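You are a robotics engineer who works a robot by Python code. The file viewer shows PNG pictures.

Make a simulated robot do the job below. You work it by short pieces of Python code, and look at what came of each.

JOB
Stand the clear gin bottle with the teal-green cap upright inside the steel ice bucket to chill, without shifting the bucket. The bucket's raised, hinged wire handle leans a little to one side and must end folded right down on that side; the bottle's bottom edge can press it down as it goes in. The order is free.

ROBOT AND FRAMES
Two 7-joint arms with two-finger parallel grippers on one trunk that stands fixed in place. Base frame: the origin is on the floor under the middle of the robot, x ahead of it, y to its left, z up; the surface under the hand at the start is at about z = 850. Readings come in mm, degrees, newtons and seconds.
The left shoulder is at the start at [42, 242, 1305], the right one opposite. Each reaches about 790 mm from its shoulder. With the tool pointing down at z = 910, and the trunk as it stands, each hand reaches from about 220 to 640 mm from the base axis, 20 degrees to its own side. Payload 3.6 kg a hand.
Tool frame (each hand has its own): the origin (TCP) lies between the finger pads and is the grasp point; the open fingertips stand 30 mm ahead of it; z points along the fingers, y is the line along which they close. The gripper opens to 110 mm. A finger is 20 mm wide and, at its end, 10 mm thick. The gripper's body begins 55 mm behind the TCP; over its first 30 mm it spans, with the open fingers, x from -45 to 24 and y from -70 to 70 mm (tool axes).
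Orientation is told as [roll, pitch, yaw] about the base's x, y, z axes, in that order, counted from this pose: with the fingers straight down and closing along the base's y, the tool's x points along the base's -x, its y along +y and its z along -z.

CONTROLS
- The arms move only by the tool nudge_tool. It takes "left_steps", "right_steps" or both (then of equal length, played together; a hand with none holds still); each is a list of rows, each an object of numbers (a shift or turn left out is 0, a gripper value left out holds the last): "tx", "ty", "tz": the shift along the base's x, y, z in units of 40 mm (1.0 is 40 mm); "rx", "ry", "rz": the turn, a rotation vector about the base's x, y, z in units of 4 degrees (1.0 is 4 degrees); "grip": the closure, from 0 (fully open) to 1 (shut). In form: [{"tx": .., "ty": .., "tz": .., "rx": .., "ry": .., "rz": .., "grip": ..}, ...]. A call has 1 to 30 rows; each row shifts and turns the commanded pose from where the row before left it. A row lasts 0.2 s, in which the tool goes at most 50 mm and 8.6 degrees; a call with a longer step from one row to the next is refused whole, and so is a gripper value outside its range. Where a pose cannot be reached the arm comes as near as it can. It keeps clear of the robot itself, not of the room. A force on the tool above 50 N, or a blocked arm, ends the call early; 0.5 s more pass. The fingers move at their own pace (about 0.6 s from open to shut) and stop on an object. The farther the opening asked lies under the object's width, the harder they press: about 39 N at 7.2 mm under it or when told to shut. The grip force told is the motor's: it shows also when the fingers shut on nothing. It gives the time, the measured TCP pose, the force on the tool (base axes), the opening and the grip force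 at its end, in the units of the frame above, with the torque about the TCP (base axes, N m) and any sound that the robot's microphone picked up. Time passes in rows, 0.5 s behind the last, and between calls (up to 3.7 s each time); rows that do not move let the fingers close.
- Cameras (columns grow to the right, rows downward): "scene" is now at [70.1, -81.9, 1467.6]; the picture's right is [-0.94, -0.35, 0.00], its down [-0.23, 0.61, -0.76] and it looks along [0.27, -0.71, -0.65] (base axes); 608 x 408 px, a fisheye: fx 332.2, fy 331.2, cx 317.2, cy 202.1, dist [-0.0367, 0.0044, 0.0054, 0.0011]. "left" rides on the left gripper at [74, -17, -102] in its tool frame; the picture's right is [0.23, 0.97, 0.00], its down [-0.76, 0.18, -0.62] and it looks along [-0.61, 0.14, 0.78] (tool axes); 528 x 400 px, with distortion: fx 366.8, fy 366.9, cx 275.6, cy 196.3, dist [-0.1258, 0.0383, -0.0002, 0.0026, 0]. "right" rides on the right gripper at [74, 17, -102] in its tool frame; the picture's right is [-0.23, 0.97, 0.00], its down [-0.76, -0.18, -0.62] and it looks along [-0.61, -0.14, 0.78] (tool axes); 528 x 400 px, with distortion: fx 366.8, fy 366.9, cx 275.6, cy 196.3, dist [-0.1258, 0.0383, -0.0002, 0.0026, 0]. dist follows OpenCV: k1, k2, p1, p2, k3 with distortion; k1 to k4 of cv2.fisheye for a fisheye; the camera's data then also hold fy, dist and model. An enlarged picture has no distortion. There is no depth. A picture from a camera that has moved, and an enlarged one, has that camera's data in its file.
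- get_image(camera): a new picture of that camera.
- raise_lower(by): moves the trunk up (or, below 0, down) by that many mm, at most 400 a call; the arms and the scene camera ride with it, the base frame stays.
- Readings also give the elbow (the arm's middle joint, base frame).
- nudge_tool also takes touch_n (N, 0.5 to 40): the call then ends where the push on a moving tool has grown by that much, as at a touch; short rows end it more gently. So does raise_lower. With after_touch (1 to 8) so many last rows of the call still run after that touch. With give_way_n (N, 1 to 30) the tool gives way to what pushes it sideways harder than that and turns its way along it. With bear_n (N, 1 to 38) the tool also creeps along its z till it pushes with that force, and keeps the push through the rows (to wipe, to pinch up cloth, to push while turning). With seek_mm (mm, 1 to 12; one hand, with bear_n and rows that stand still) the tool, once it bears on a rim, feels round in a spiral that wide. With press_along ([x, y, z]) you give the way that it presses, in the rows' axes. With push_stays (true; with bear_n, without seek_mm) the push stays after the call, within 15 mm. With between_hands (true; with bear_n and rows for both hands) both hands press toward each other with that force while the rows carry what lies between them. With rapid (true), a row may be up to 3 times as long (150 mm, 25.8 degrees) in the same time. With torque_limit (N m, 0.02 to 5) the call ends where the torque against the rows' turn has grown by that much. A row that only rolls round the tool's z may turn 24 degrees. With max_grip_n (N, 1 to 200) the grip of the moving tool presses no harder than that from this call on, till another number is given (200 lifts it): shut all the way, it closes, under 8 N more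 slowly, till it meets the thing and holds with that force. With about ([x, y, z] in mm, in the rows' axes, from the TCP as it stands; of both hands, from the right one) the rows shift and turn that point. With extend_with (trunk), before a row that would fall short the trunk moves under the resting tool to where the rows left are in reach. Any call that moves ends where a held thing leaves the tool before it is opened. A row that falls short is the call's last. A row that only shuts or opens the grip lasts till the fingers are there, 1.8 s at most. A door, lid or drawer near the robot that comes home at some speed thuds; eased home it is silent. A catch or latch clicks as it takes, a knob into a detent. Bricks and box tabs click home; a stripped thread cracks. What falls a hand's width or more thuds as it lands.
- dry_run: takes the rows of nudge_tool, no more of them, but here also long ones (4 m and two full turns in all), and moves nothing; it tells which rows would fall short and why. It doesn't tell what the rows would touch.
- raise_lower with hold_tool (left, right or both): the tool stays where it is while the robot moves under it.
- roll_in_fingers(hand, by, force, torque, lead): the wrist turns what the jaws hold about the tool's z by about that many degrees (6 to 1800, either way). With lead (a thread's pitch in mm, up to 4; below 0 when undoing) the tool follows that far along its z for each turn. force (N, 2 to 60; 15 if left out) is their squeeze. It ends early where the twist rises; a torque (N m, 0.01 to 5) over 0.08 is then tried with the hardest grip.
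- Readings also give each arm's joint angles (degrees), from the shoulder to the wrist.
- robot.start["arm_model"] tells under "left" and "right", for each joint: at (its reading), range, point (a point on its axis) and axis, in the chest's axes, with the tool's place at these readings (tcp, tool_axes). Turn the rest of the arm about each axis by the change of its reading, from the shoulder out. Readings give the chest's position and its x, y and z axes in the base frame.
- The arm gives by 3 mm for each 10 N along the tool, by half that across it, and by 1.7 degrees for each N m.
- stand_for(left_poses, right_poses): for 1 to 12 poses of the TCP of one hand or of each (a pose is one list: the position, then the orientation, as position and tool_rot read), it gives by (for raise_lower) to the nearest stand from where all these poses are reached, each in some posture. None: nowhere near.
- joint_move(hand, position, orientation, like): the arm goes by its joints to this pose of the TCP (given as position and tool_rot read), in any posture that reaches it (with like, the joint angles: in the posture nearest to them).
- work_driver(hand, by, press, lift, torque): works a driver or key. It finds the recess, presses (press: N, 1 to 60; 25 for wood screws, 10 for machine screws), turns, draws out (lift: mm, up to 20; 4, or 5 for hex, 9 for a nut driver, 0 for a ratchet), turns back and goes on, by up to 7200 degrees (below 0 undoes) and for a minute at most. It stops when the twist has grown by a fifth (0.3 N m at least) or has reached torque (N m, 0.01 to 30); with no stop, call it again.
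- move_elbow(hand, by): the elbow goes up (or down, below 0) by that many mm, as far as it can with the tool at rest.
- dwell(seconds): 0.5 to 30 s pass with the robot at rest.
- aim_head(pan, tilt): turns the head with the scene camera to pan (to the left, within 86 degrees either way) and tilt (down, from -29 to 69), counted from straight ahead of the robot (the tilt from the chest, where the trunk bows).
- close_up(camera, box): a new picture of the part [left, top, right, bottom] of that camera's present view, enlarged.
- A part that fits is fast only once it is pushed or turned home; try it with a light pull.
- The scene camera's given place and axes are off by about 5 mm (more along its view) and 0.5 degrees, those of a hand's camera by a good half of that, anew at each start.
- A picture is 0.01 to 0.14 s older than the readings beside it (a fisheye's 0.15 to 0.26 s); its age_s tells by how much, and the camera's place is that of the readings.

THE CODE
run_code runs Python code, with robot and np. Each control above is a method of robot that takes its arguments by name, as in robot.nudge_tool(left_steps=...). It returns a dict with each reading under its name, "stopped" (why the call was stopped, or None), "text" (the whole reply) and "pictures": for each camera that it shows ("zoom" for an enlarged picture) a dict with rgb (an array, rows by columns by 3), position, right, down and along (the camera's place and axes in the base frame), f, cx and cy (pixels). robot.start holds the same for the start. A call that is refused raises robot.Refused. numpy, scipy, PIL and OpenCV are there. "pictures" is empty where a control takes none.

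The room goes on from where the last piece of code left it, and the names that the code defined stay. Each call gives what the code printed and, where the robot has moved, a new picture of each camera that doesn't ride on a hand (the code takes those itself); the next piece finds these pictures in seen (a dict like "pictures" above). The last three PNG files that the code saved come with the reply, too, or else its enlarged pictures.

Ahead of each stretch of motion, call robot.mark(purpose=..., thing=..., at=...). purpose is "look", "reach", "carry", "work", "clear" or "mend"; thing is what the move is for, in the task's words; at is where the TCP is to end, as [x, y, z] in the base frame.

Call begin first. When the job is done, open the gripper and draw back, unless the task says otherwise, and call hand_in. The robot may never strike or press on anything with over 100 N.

Request:
begin()

```text
The code runs in /workdir/runs/start0.
time_s: 0.0
left_position: [456.8, -72.5, 1358.1]
left_tool_rot: [0.1, 0.0, 0.0]
left_ft_force: [0.6, -0.1, 0.1]
left_moment: [0.0, 0.03, -0.03]
left_opening: 109.6
left_finger_force: 0.0
left_joint angles: [131.4, -12.0, -106.4, 46.4, -90.0, 123.5, -166.4]
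left_elbow: [284.9, 149.8, 1483.1]
right_position: [295.5, -451.1, 1312.1]
right_tool_rot: [0.0, -0.1, 0.0]
right_ft_force: [0.2, 0.4, 0.2]
right_moment: [0.01, -0.03, -0.01]
right_opening: 109.9
right_finger_force: 0.0
right_joint angles: [20.5, 135.5, -12.7, 112.6, 163.9, -98.8, 37.5]
right_elbow: [4.9, -464.6, 1523.3]
trunk travel left (down, up): [-419.0, 344.0]
chest position: [23.3, -0.2, 1305.3]
chest axes: [[0.9981, 0.0, -0.0624], [0.0, 1.0, 0.0002], [0.0624, -0.0002, 0.9981]]
head pan, tilt: [-69.3, 40.8]
at 0 s; pictures: scene
```

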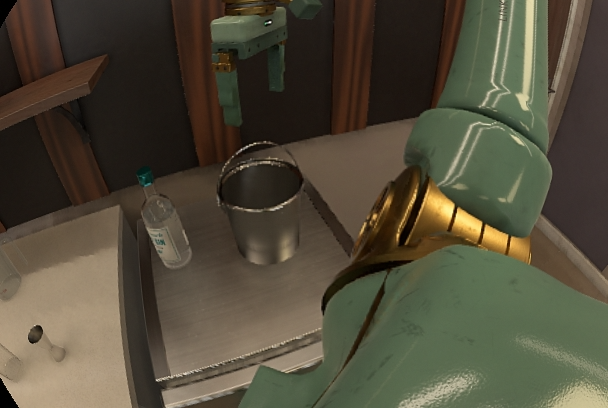

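```python
from PIL import Image
import cv2, json
print(robot.start.keys())
print(robot.start['text'])
print(robot.start['arm_model'])
p=robot.start['pictures']['scene']
print({k:v for k,v in p.items() if k!='rgb'})
def save(p,name,s=1):
    im=Image.fromarray(np.asarray(p['rgb']).astype(np.uint8))
    if s!=1: im=im.resize((im.width*s,im.height*s),Image.LANCZOS)
    im.save(name)
S0=p
r=robot.get_image(camera='right'); R0=r['pictures']['right']
r=robot.get_image(camera='left'); L0=r['pictures']['left']
save(S0,'s.png',2);save(R0,'r.png',2);save(L0,'l.png',2)
print({k:v for k,v in R0.items() if k!='rgb'})
```

```text
dict_keys(['stopped', 'text', 'time_s', 'left_position', 'left_tool_rot', 'left_ft_force', 'left_moment', 'left_opening', 'left_finger_force', 'left_joint angles', 'left_elbow', 'right_position', 'right_tool_rot', 'right_ft_force', 'right_moment', 'right_opening', 'right_finger_force', 'right_joint angles', 'right_elbow', 'trunk travel left (down, up)', 'chest position', 'chest axes', 'head pan, tilt', 'pictures', 'arm_model'])
time_s: 0.0
left_position: [456.8, -72.5, 1358.1]
left_tool_rot: [0.1, 0.0, 0.0]
left_ft_force: [0.6, -0.1, 0.1]
left_moment: [0.0, 0.03, -0.03]
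left_opening: 109.6
left_finger_force: 0.0
left_joint angles: [131.4, -12.0, -106.4, 46.4, -90.0, 123.5, -166.4]
left_elbow: [284.9, 149.8, 1483.1]
right_position: [295.5, -451.1, 1312.1]
right_tool_rot: [0.0, -0.1, 0.0]
right_ft_force: [0.2, 0.4, 0.2]
right_moment: [0.01, -0.03, -0.01]
right_opening: 109.9
right_finger_force: 0.0
right_joint angles: [20.5, 135.5, -12.7, 112.6, 163.9, -98.8, 37.5]
right_elbow: [4.9, -464.6, 1523.3]
trunk travel left (down, up): [-419.0, 344.0]
chest position: [23.3, -0.2, 1305.3]
chest axes: [[0.9981, 0.0, -0.0624], [0.0, 1.0, 0.0002], [0.0624, -0.0002, 0.9981]]
head pan, tilt: [-69.3, 40.8]
{'left': {'at': [131.38, -11.95, -106.42, 46.36, -90.0, 123.52, -166.41], 'range': [[-66.0, 170.0], [-23.0, 147.0], [-147.0, 147.0], [2.0, 144.0], [-164.0, 164.0], [-164.0, 164.0], [-172.0, 172.0]], 'point': [[19.5, 174.0, 0.2], [19.5, 242.0, 0.2], [88.2, 222.7, 60.7], [249.6, 150.1, 192.0], [313.5, 88.8, 230.9], [418.1, -72.1, 269.7], [421.5, -72.2, 214.8]], 'axis': [[0.0, -1.0, 0.0002], [-0.6613, 0.0002, 0.7501], [-0.7338, 0.207, -0.647], [0.6783, 0.2763, -0.6809], [-0.5338, 0.822, -0.1981], [0.1702, 0.8423, 0.5115], [-0.0628, 0.0005, 0.998]], 'slides': [False, False, False, False, False, False, False], 'tcp': [430.0, -72.2, 80.0], 'tool_axes': [[-0.998, -0.0017, -0.0628], [-0.0016, 1.0, -0.0006], [0.0628, -0.0005, -0.998]]}, 'right': {'at': [20.55, 135.54, -12.69, 112.56, 163.86, -98.85, 37.48], 'range': [[-66.0, 170.0], [-23.0, 147.0], [-147.0, 147.0], [2.0, 144.0], [-164.0, 164.0], [-164.0, 164.0], [-172.0, 172.0]], 'point': [[19.5, -173.4, 0.3], [19.5, -241.4, 0.3], [-3.9, -306.9, 62.9], [-30.5, -464.5, 214.6], [64.8, -473.6, 228.1], [258.6, -449.4, 213.8], [262.0, -449.4, 158.9]], 'axis': [[0.0, -1.0, 0.0002], [-0.9363, -0.0001, -0.3513], [-0.2507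, -0.7003, 0.6684], [-0.0343, 0.6964, 0.7168], [0.9896, 0.1239, -0.073], [0.5571, -0.6874, -0.4659], [0.0627, -0.0004, -0.998]], 'slides': [False, False, False, False, False, False, False], 'tcp': [270.5, -449.5, 24.2], 'tool_axes': [[-0.998, 0.0001, -0.0627], [0.0001, 1.0, -0.0004], [0.0627, -0.0004, -0.998]]}}
{'position': array([  70.1,  -81.9, 1467.6]), 'right': array([-9.355e-01, -3.534e-01,  2.000e-04]), 'down': array([-0.231 ,  0.6109, -0.7572]), 'along': array([ 0.2675, -0.7084, -0.6531]), 'f': 332.2, 'cx': 317.2, 'cy': 202.1, 'fy': 331.2, 'dist': array([-0.0367,  0.0044,  0.0054,  0.0011]), 'model': 'fisheye', 'age_s': 0.19}
{'position': array([ 220.9, -432.5, 1414.7]), 'right': array([2.279e-01, 9.737e-01, 7.000e-04]), 'down': array([ 0.7624, -0.1789,  0.622 ]), 'along': array([ 0.6057, -0.1412, -0.783 ]), 'f': 366.8, 'cx': 275.6, 'cy': 196.3, 'fy': 366.9, 'dist': array([-0.1258,  0.0383, -0.0002,  0.0026,  0.    ]), 'model': 'radial', 'age_s': 0.046}
at 0 s; pictures: s.png, r.png, l.png
```

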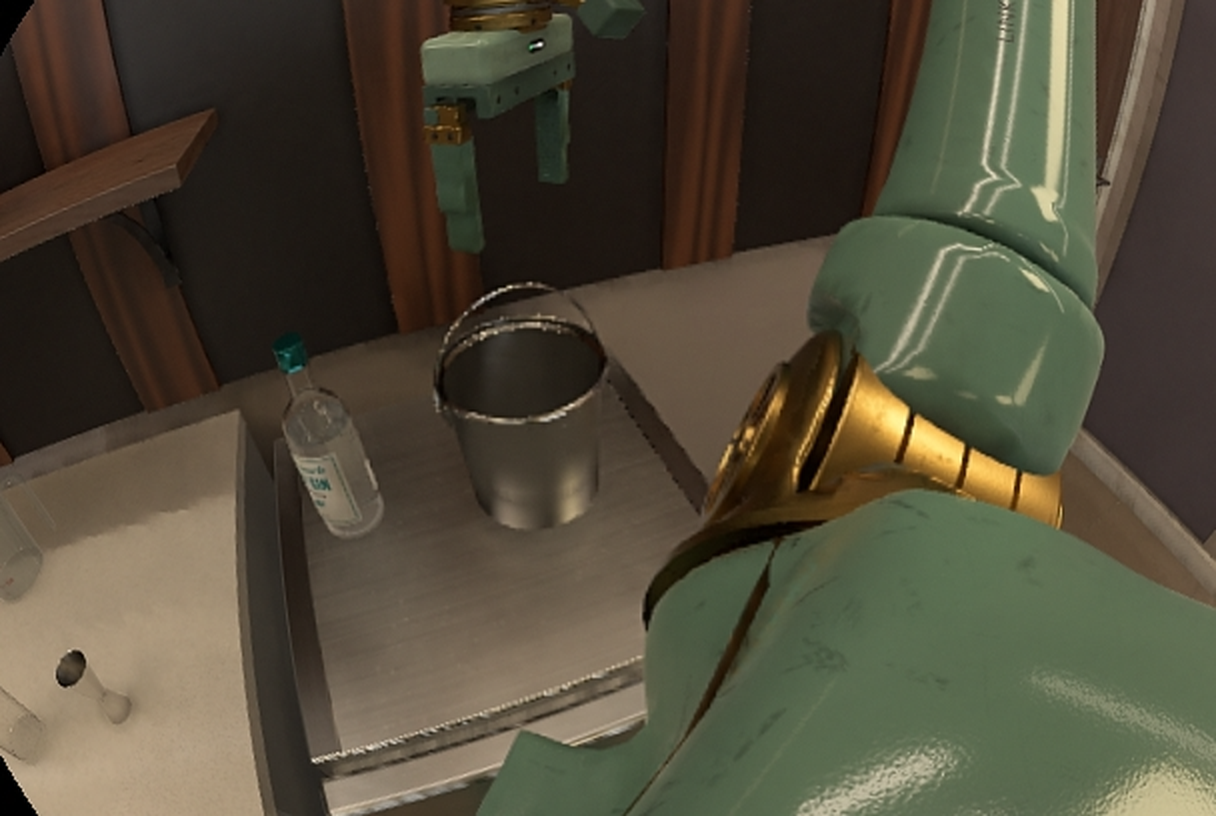

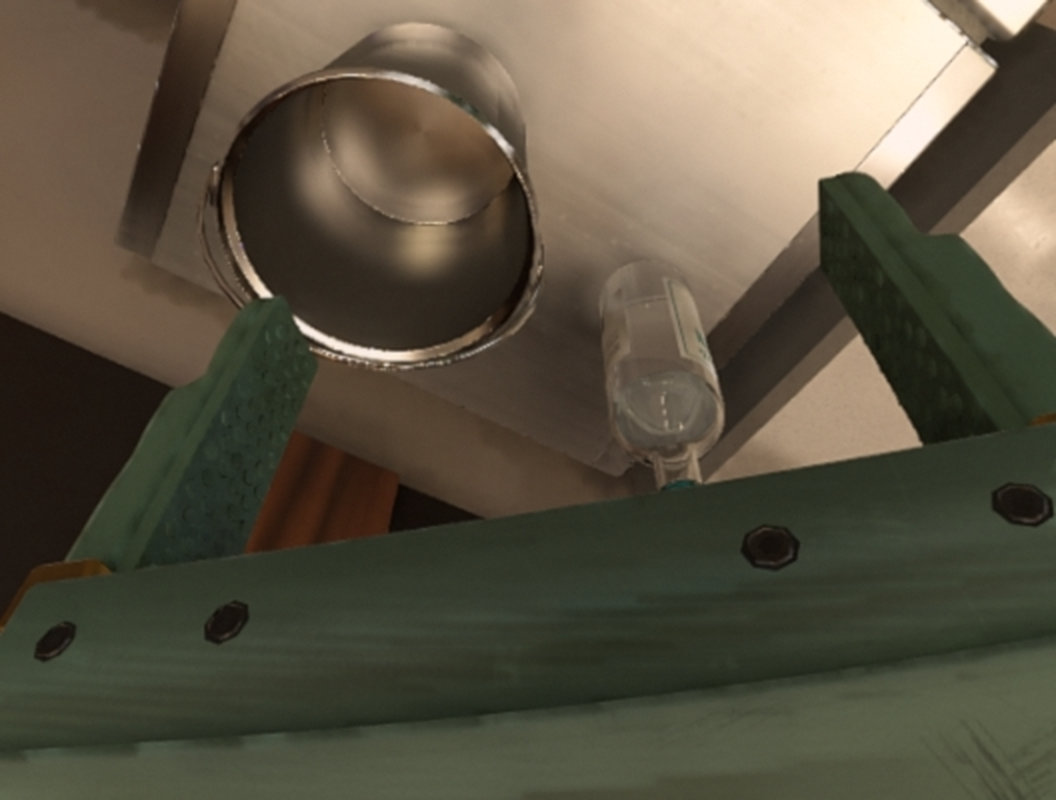

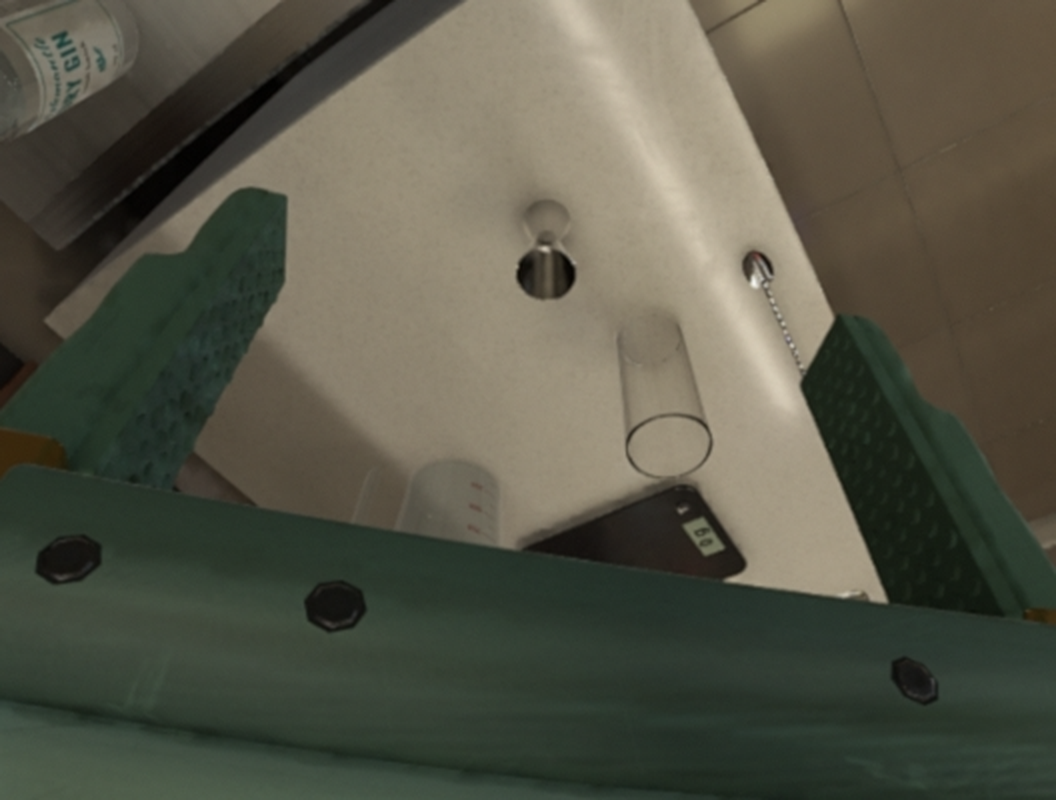

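```python
ZS=robot.close_up(camera='scene',box=[195,130,325,275])['pictures']['zoom']
ZB=robot.close_up(camera='scene',box=[105,155,225,280])['pictures']['zoom']
ZR=robot.close_up(camera='right',box=[85,0,295,200])['pictures']['zoom']
for z in (ZS,ZB,ZR): print(z['rgb'].shape,{k:v for k,v in z.items() if k!='rgb'})
save(ZS,'zs.png');save(ZB,'zb.png');save(ZR,'zr.png')
```

```text
(608, 608, 3) {'position': array([  70.1,  -81.9, 1467.6]), 'right': array([-9.355e-01, -3.534e-01,  2.000e-04]), 'down': array([-0.231 ,  0.6109, -0.7572]), 'along': array([ 0.2675, -0.7084, -0.6531]), 'f': 1293.6, 'cx': 543.7, 'cy': 302.1, 'age_s': 0.19}
(608, 608, 3) {'position': array([  70.1,  -81.9, 1467.6]), 'right': array([-9.355e-01, -3.534e-01,  2.000e-04]), 'down': array([-0.231 ,  0.6109, -0.7572]), 'along': array([ 0.2675, -0.7084, -0.6531]), 'f': 1238.3, 'cx': 961.9, 'cy': 232.2, 'age_s': 0.19}
(399, 528, 3) {'position': array([ 220.9, -432.5, 1414.7]), 'right': array([2.279e-01, 9.737e-01, 7.000e-04]), 'down': array([ 0.7624, -0.1789,  0.622 ]), 'along': array([ 0.6057, -0.1412, -0.783 ]), 'f': 683.6, 'cx': 436.5, 'cy': 392.0, 'age_s': 0.046}
at 0 s; pictures: zs.png, zb.png, zr.png
```

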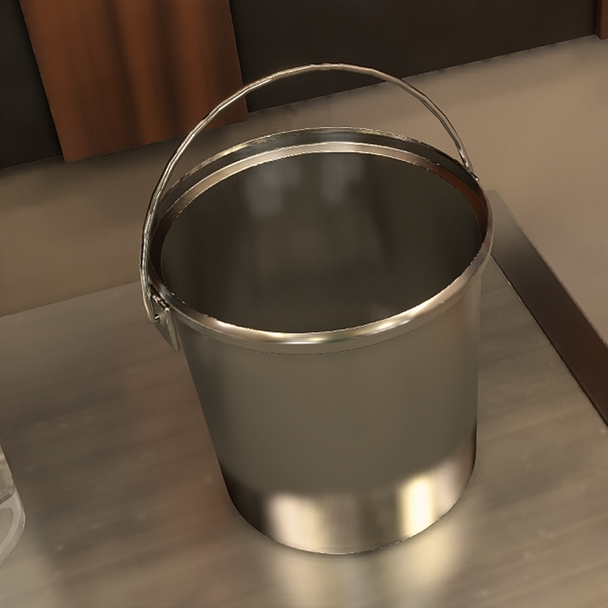

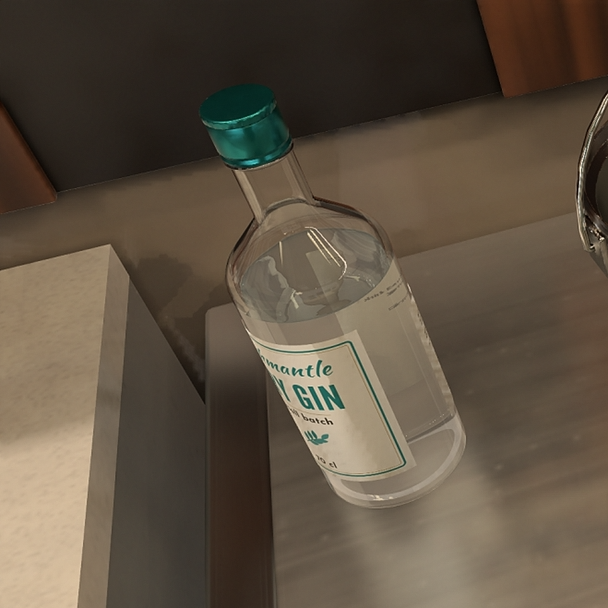

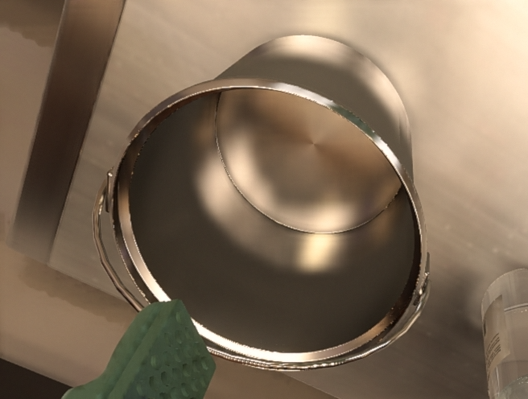

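```python
def proj(p,X):
    X=np.atleast_2d(np.asarray(X,float)); d=X-p['position']
    x=d@p['right'];y=d@p['down'];z=d@p['along']
    a=x/z;b=y/z; m=p.get('model')
    if m=='fisheye':
        r=np.hypot(a,b);t=np.arctan2(np.hypot(x,y),z);k=p['dist']
        td=t*(1+k[0]*t**2+k[1]*t**4+k[2]*t**6+k[3]*t**8); s=td/np.maximum(np.hypot(x,y),1e-9)
        a=x*s;b=y*s
    elif m=='radial':
        k1,k2,p1,p2,k3=p['dist'];r2=a*a+b*b;s=1+k1*r2+k2*r2**2+k3*r2**3
        a,b=a*s+2*p1*a*b+p2*(r2+2*a*a), b*s+p1*(r2+2*b*b)+2*p2*a*b
    return np.c_[p['cx']+p['f']*a,p['cy']+p.get('fy',p['f'])*b]
def ray(p,uv):
    uv=np.atleast_2d(np.asarray(uv,float));m=p.get('model')
    K=np.array([[p['f'],0,p['cx']],[0,p.get('fy',p['f']),p['cy']],[0,0,1]])
    if m=='fisheye': n=cv2.fisheye.undistortPoints(uv[:,None,:],K,np.asarray(p['dist']))[:,0]
    elif m=='radial': n=cv2.undistortPoints(uv[:,None,:],K,np.asarray(p['dist']))[:,0]
    else: n=(uv-[p['cx'],p['cy']])/p['f']
    d=n[:,:1]*p['right']+n[:,1:]*p['down']+p['along']
    return d/np.linalg.norm(d,axis=1,keepdims=True)
def atz(p,uv,z):
    d=ray(p,uv);t=(z-p['position'][2])/d[:,2]
    return p['position']+d*t[:,None]
def tri(*obs):
    A=np.zeros((3,3));b=np.zeros(3)
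    for p,uv in obs:
        d=ray(p,uv)[0];M=np.eye(3)-np.outer(d,d);A+=M;b+=M@p['position']
    X=np.linalg.solve(A,b)
    e=[np.linalg.norm(np.cross(X-p['position'],ray(p,uv)[0])) for p,uv in obs]
    return X,e
ZRB=robot.close_up(camera='right',box=[250,120,410,260])['pictures']['zoom']
save(ZS,'zs.png',2);save(ZR,'zr.png',2);save(ZRB,'zrb.png',2)
print(tri((ZS,(157,318)),(ZR,(428,275))))
print(tri((ZS,(476,182)),(ZR,(108,195))))
```

```text
(array([ 435.79024686, -486.34152556, 1017.32342194]), [np.float64(3.6002189096205126), np.float64(3.6002189096204362)])
(array([ 335.97407727, -666.87199253, 1010.70734616]), [np.float64(1.029065664941544), np.float64(1.029065664941474)])
at 0 s; pictures: zs.png, zr.png, zrb.png
```

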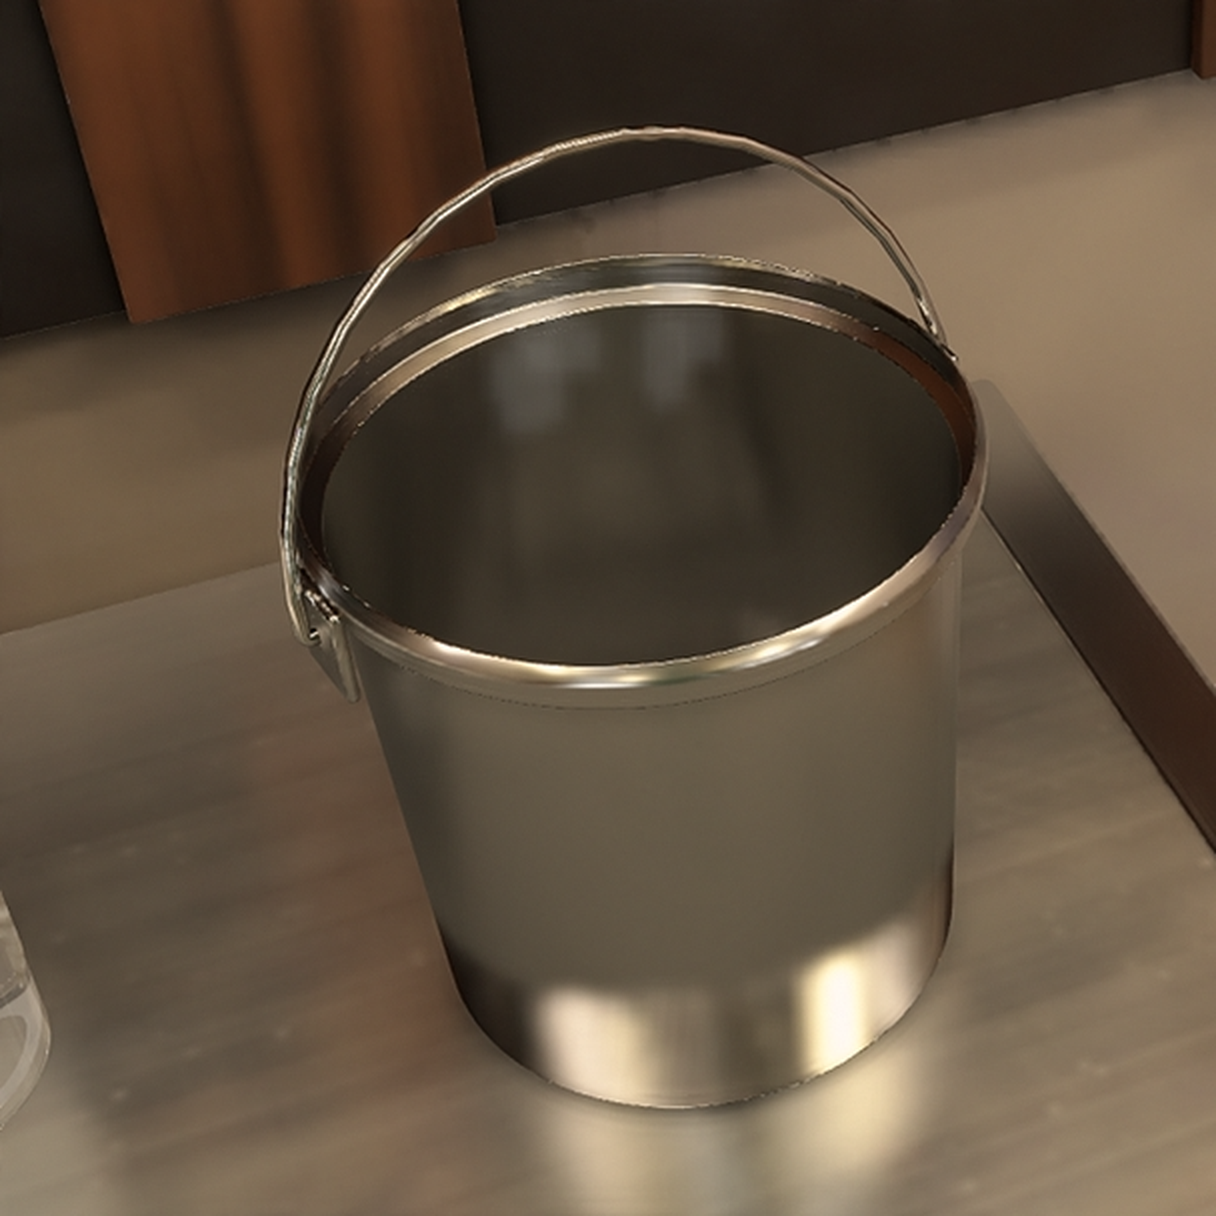

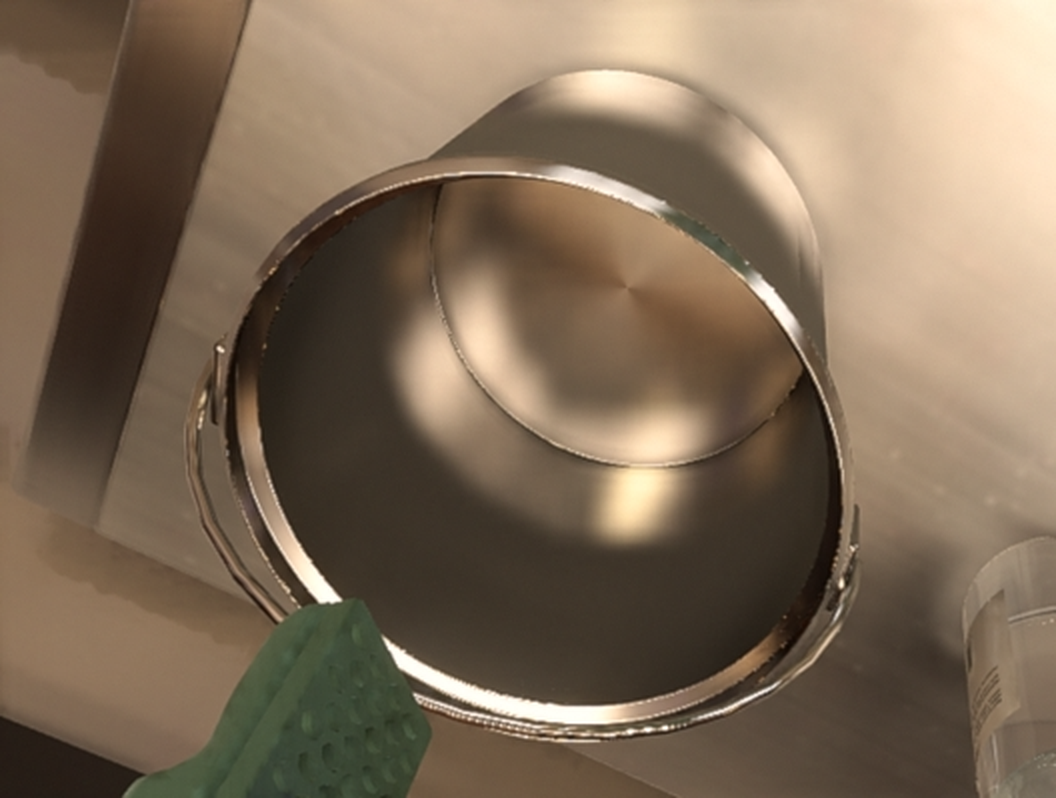

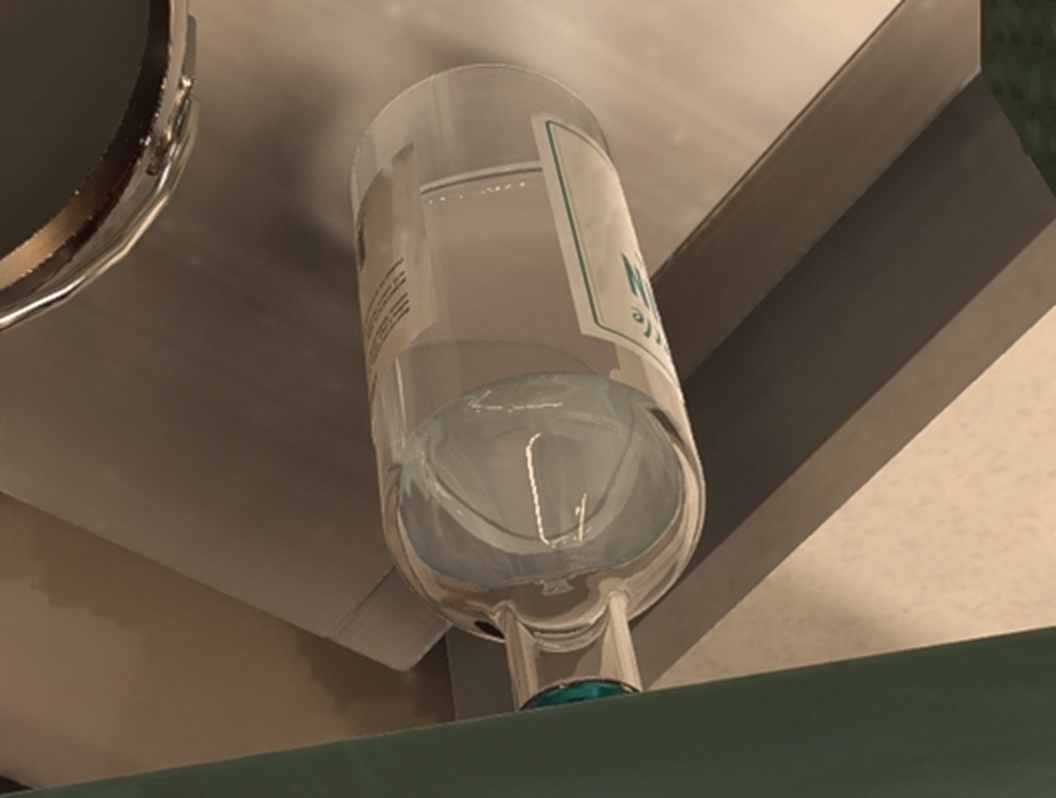

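```python
from scipy.optimize import least_squares
from scipy.spatial.transform import Rotation as Rot
th=np.linspace(0,2*np.pi,1441)
def circ(c,r): return np.c_[c[0]+r*np.cos(th),c[1]+r*np.sin(th),np.full_like(th,c[2])]
def dcurve(p,C,pts):
    U=proj(p,C);pts=np.asarray(pts,float)
    A=U[:-1];B=U[1:];AB=B-A
    out=[]
    for q in pts:
        t=np.clip(((q-A)*AB).sum(1)/np.maximum((AB*AB).sum(1),1e-12),0,1)
        D=A+t[:,None]*AB-q; n=np.linalg.norm(D,axis=1); i=n.argmin()
        out.append(n[i]*np.sign(AB[i,0]*D[i,1]-AB[i,1]*D[i,0]))
    return np.array(out)
# rim top (crest)
rimS=np.array([(660,255),(520,277),(420,318),(350,367),(800,272),(900,315),(965,385),(980,460),(940,545),(860,610),(740,655),(620,668),(500,660),(400,627),(330,580)])/2
rimR=np.array([(520,172),(420,178),(330,215),(270,275),(232,360),(230,450),(262,545),(450,710),(560,730),(660,722),(760,680),(830,590),(848,480),(815,365),(750,275),(660,212)])/2
f=lambda v: np.r_[dcurve(ZS,circ(v[:3],v[3]),rimS),dcurve(ZR,circ(v[:3],v[3]),rimR)]
s=least_squares(f,[385,-575,1025,97]);print('rim',s.x,np.round(s.fun,1)); RIM=s.x
baseS=np.array([(465,1005),(520,1062),(600,1098),(690,1107),(780,1092),(860,1052),(925,985),(950,930)])/2
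baseR=np.array([(530,86),(600,69),(680,83),(750,130),(800,200)])/2
f=lambda v: np.r_[dcurve(ZS,circ(v[:3],v[3]),baseS),dcurve(ZR,circ(v[:3],v[3]),baseR),(v[:2]-RIM[:2])*.5]
s=least_squares(f,[385,-575,850,80]);print('base',s.x,np.round(s.fun,1)); BASE=s.x
print('floor centre',[atz(ZR,(629/2,288/2),z) for z in (830,840,850,860,870)])
flR=np.array([(437,200),(432,260),(455,350),(520,425),(600,460),(680,465),(750,437),(800,385)])/2
for z in (830,840,850,860,870):
    P=atz(ZR,flR,z);c=atz(ZR,(629/2,288/2),z)[0];print(z,np.linalg.norm(P-c,axis=1).round(1))
hS=np.array([(300,620),(287,540),(295,450),(330,355),(385,268),(440,215),(500,175),(560,150),(630,133),(700,136),(780,157),(845,195),(895,255),(930,320)])/2
hR=np.array([(208,385),(192,440),(205,515),(235,570),(275,615),(450,718),(540,735),(620,733),(700,718),(770,690),(825,635),(850,580)])/2
ph=np.linspace(0,np.pi,721)
def handle(v):
    cx,cy,cz,az,tilt,a,b=v
    u=np.array([np.cos(az),np.sin(az),0]);n=np.array([np.sin(az),-np.cos(az),0])
    w=np.cos(tilt)*np.array([0,0,1])+np.sin(tilt)*n
    return np.array([cx,cy,cz])+a*np.cos(ph)[:,None]*u+b*np.sin(ph)[:,None]*w
f=lambda v: np.r_[dcurve(ZS,handle(v),hS),dcurve(ZR,handle(v),hR),(v[:2]-RIM[:2])*1,(proj(ZS,handle(v)[0])[0]-[153,319]),(proj(ZR,handle(v)[-1])[0]-[106,187])*.5]
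s=least_squares(f,[385,-575,1012,np.radians(61),0,104,104]);print('handle',s.x,np.degrees(s.x[3:5]),np.round(s.fun,1)); H=s.x
def overlay(p,curves,name,s=2):
    im=cv2.resize(np.asarray(p['rgb']).astype(np.uint8),None,fx=s,fy=s,interpolation=cv2.INTER_CUBIC)
    for C in curves:
        U=(proj(p,C)+0.5)*s-0.5
        for q in U[::12]: cv2.circle(im,(int(round(q[0])),int(round(q[1]))),1,(255,0,0),-1)
    Image.fromarray(im).save(name)
cs=[circ(RIM[:3],RIM[3]),circ(BASE[:3],BASE[3]),handle(H)]
overlay(ZS,cs,'zs.png');overlay(ZR,cs,'zr.png')
```

```text
rim [ 383.54724845 -571.83554677 1034.94651165   92.88210668] [-2.1 -3.6 -4.9 -6.8  1.   3.1  5.1  3.3  0.8 -0.7 -0.3  1.3  0.2 -1.1
 -4.8 -0.7 -1.7 -2.7 -1.9 -1.7 -0.8  0.1  2.   5.4  5.7  3.   2.7  2.3
  1.5 -0.4 -0.4]
base [ 386.14334831 -571.62553048  848.90253839   82.04123388] [-0.8 -0.2 -0.8 -0.8 -0.9  0.7  3.1  3.6 -3.3 -3.2 -2.   1.2  4.   1.3
  0.1]
floor centre [array([[ 388.08338531, -577.44427299,  830.        ]]), array([[ 385.22408335, -574.96532185,  840.        ]]), array([[ 382.3647814 , -572.48637072,  850.        ]]), array([[ 379.50547944, -570.00741958,  860.        ]]), array([[ 376.64617749, -567.52846844,  870.        ]])]
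830 [82.4 82.  83.3 83.1 81.4 82.1 82.3 82.9]
840 [81.  80.6 81.9 81.7 80.  80.7 80.9 81.5]
850 [79.6 79.2 80.4 80.3 78.6 79.3 79.5 80.1]
860 [78.2 77.8 79.  78.8 77.2 77.9 78.1 78.6]
870 [76.8 76.4 77.6 77.4 75.8 76.5 76.6 77.2]
handle [ 3.88730440e+02 -5.75918495e+02  1.01111032e+03  9.85711098e-01
  2.34720866e-01  1.02630831e+02  1.04460687e+02] [56.47708573 13.44851497] [ 1.7  2.8  3.2  2.4  3.1  2.6  2.1  1.1  1.2 -0.9 -1.6 -1.6 -4.2 -4.
  2.9  3.1  1.5  0.7 -0.1 -0.  -1.7 -4.4 -5.6 -4.4 -5.2 -3.2  5.2 -4.1
  1.7  0.8  2.5 -0.6]
at 0 s; pictures: zs.png, zr.png
```

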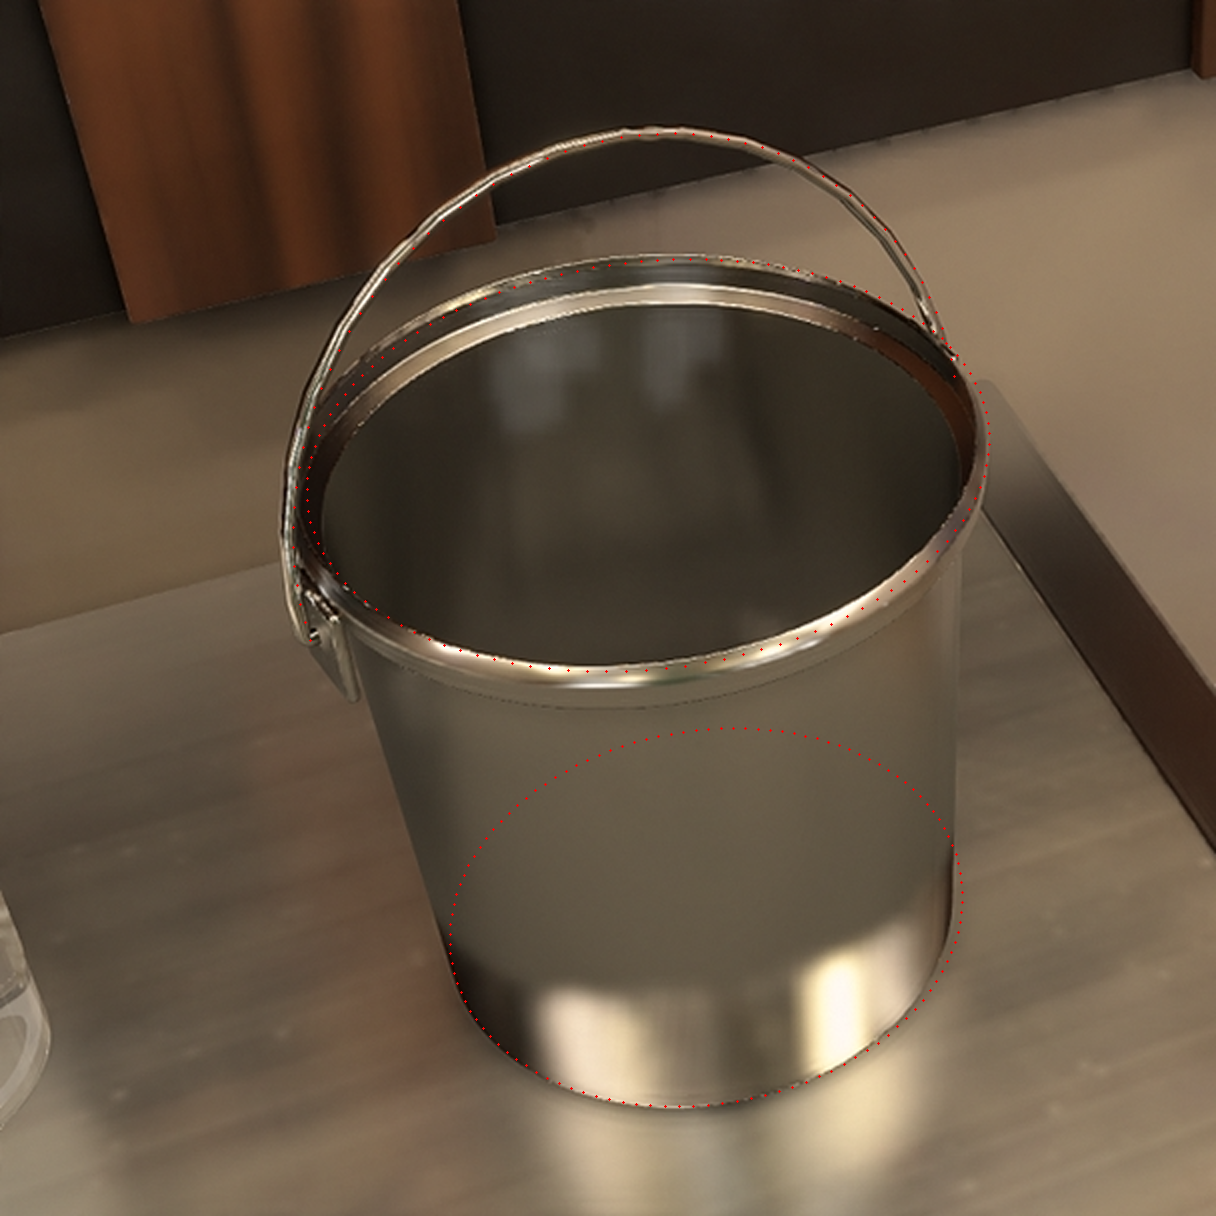

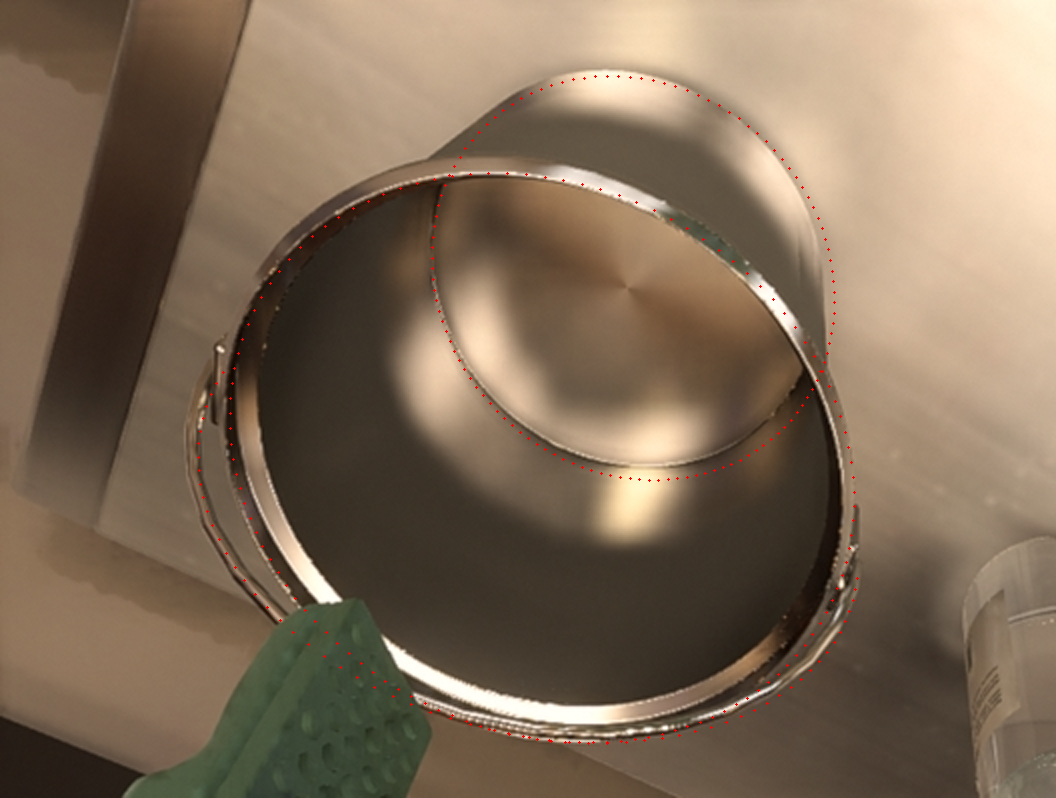

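```python
ZC=robot.close_up(camera='scene',box=[125,158,185,218])['pictures']['zoom']
ZL=robot.close_up(camera='left',box=[0,0,120,91])['pictures']['zoom']
save(ZB,'zb.png',2);save(ZC,'zc.png',2);save(ZL,'zl.png',2)
```

```text
at 0 s; pictures: zb.png, zc.png, zl.png
```

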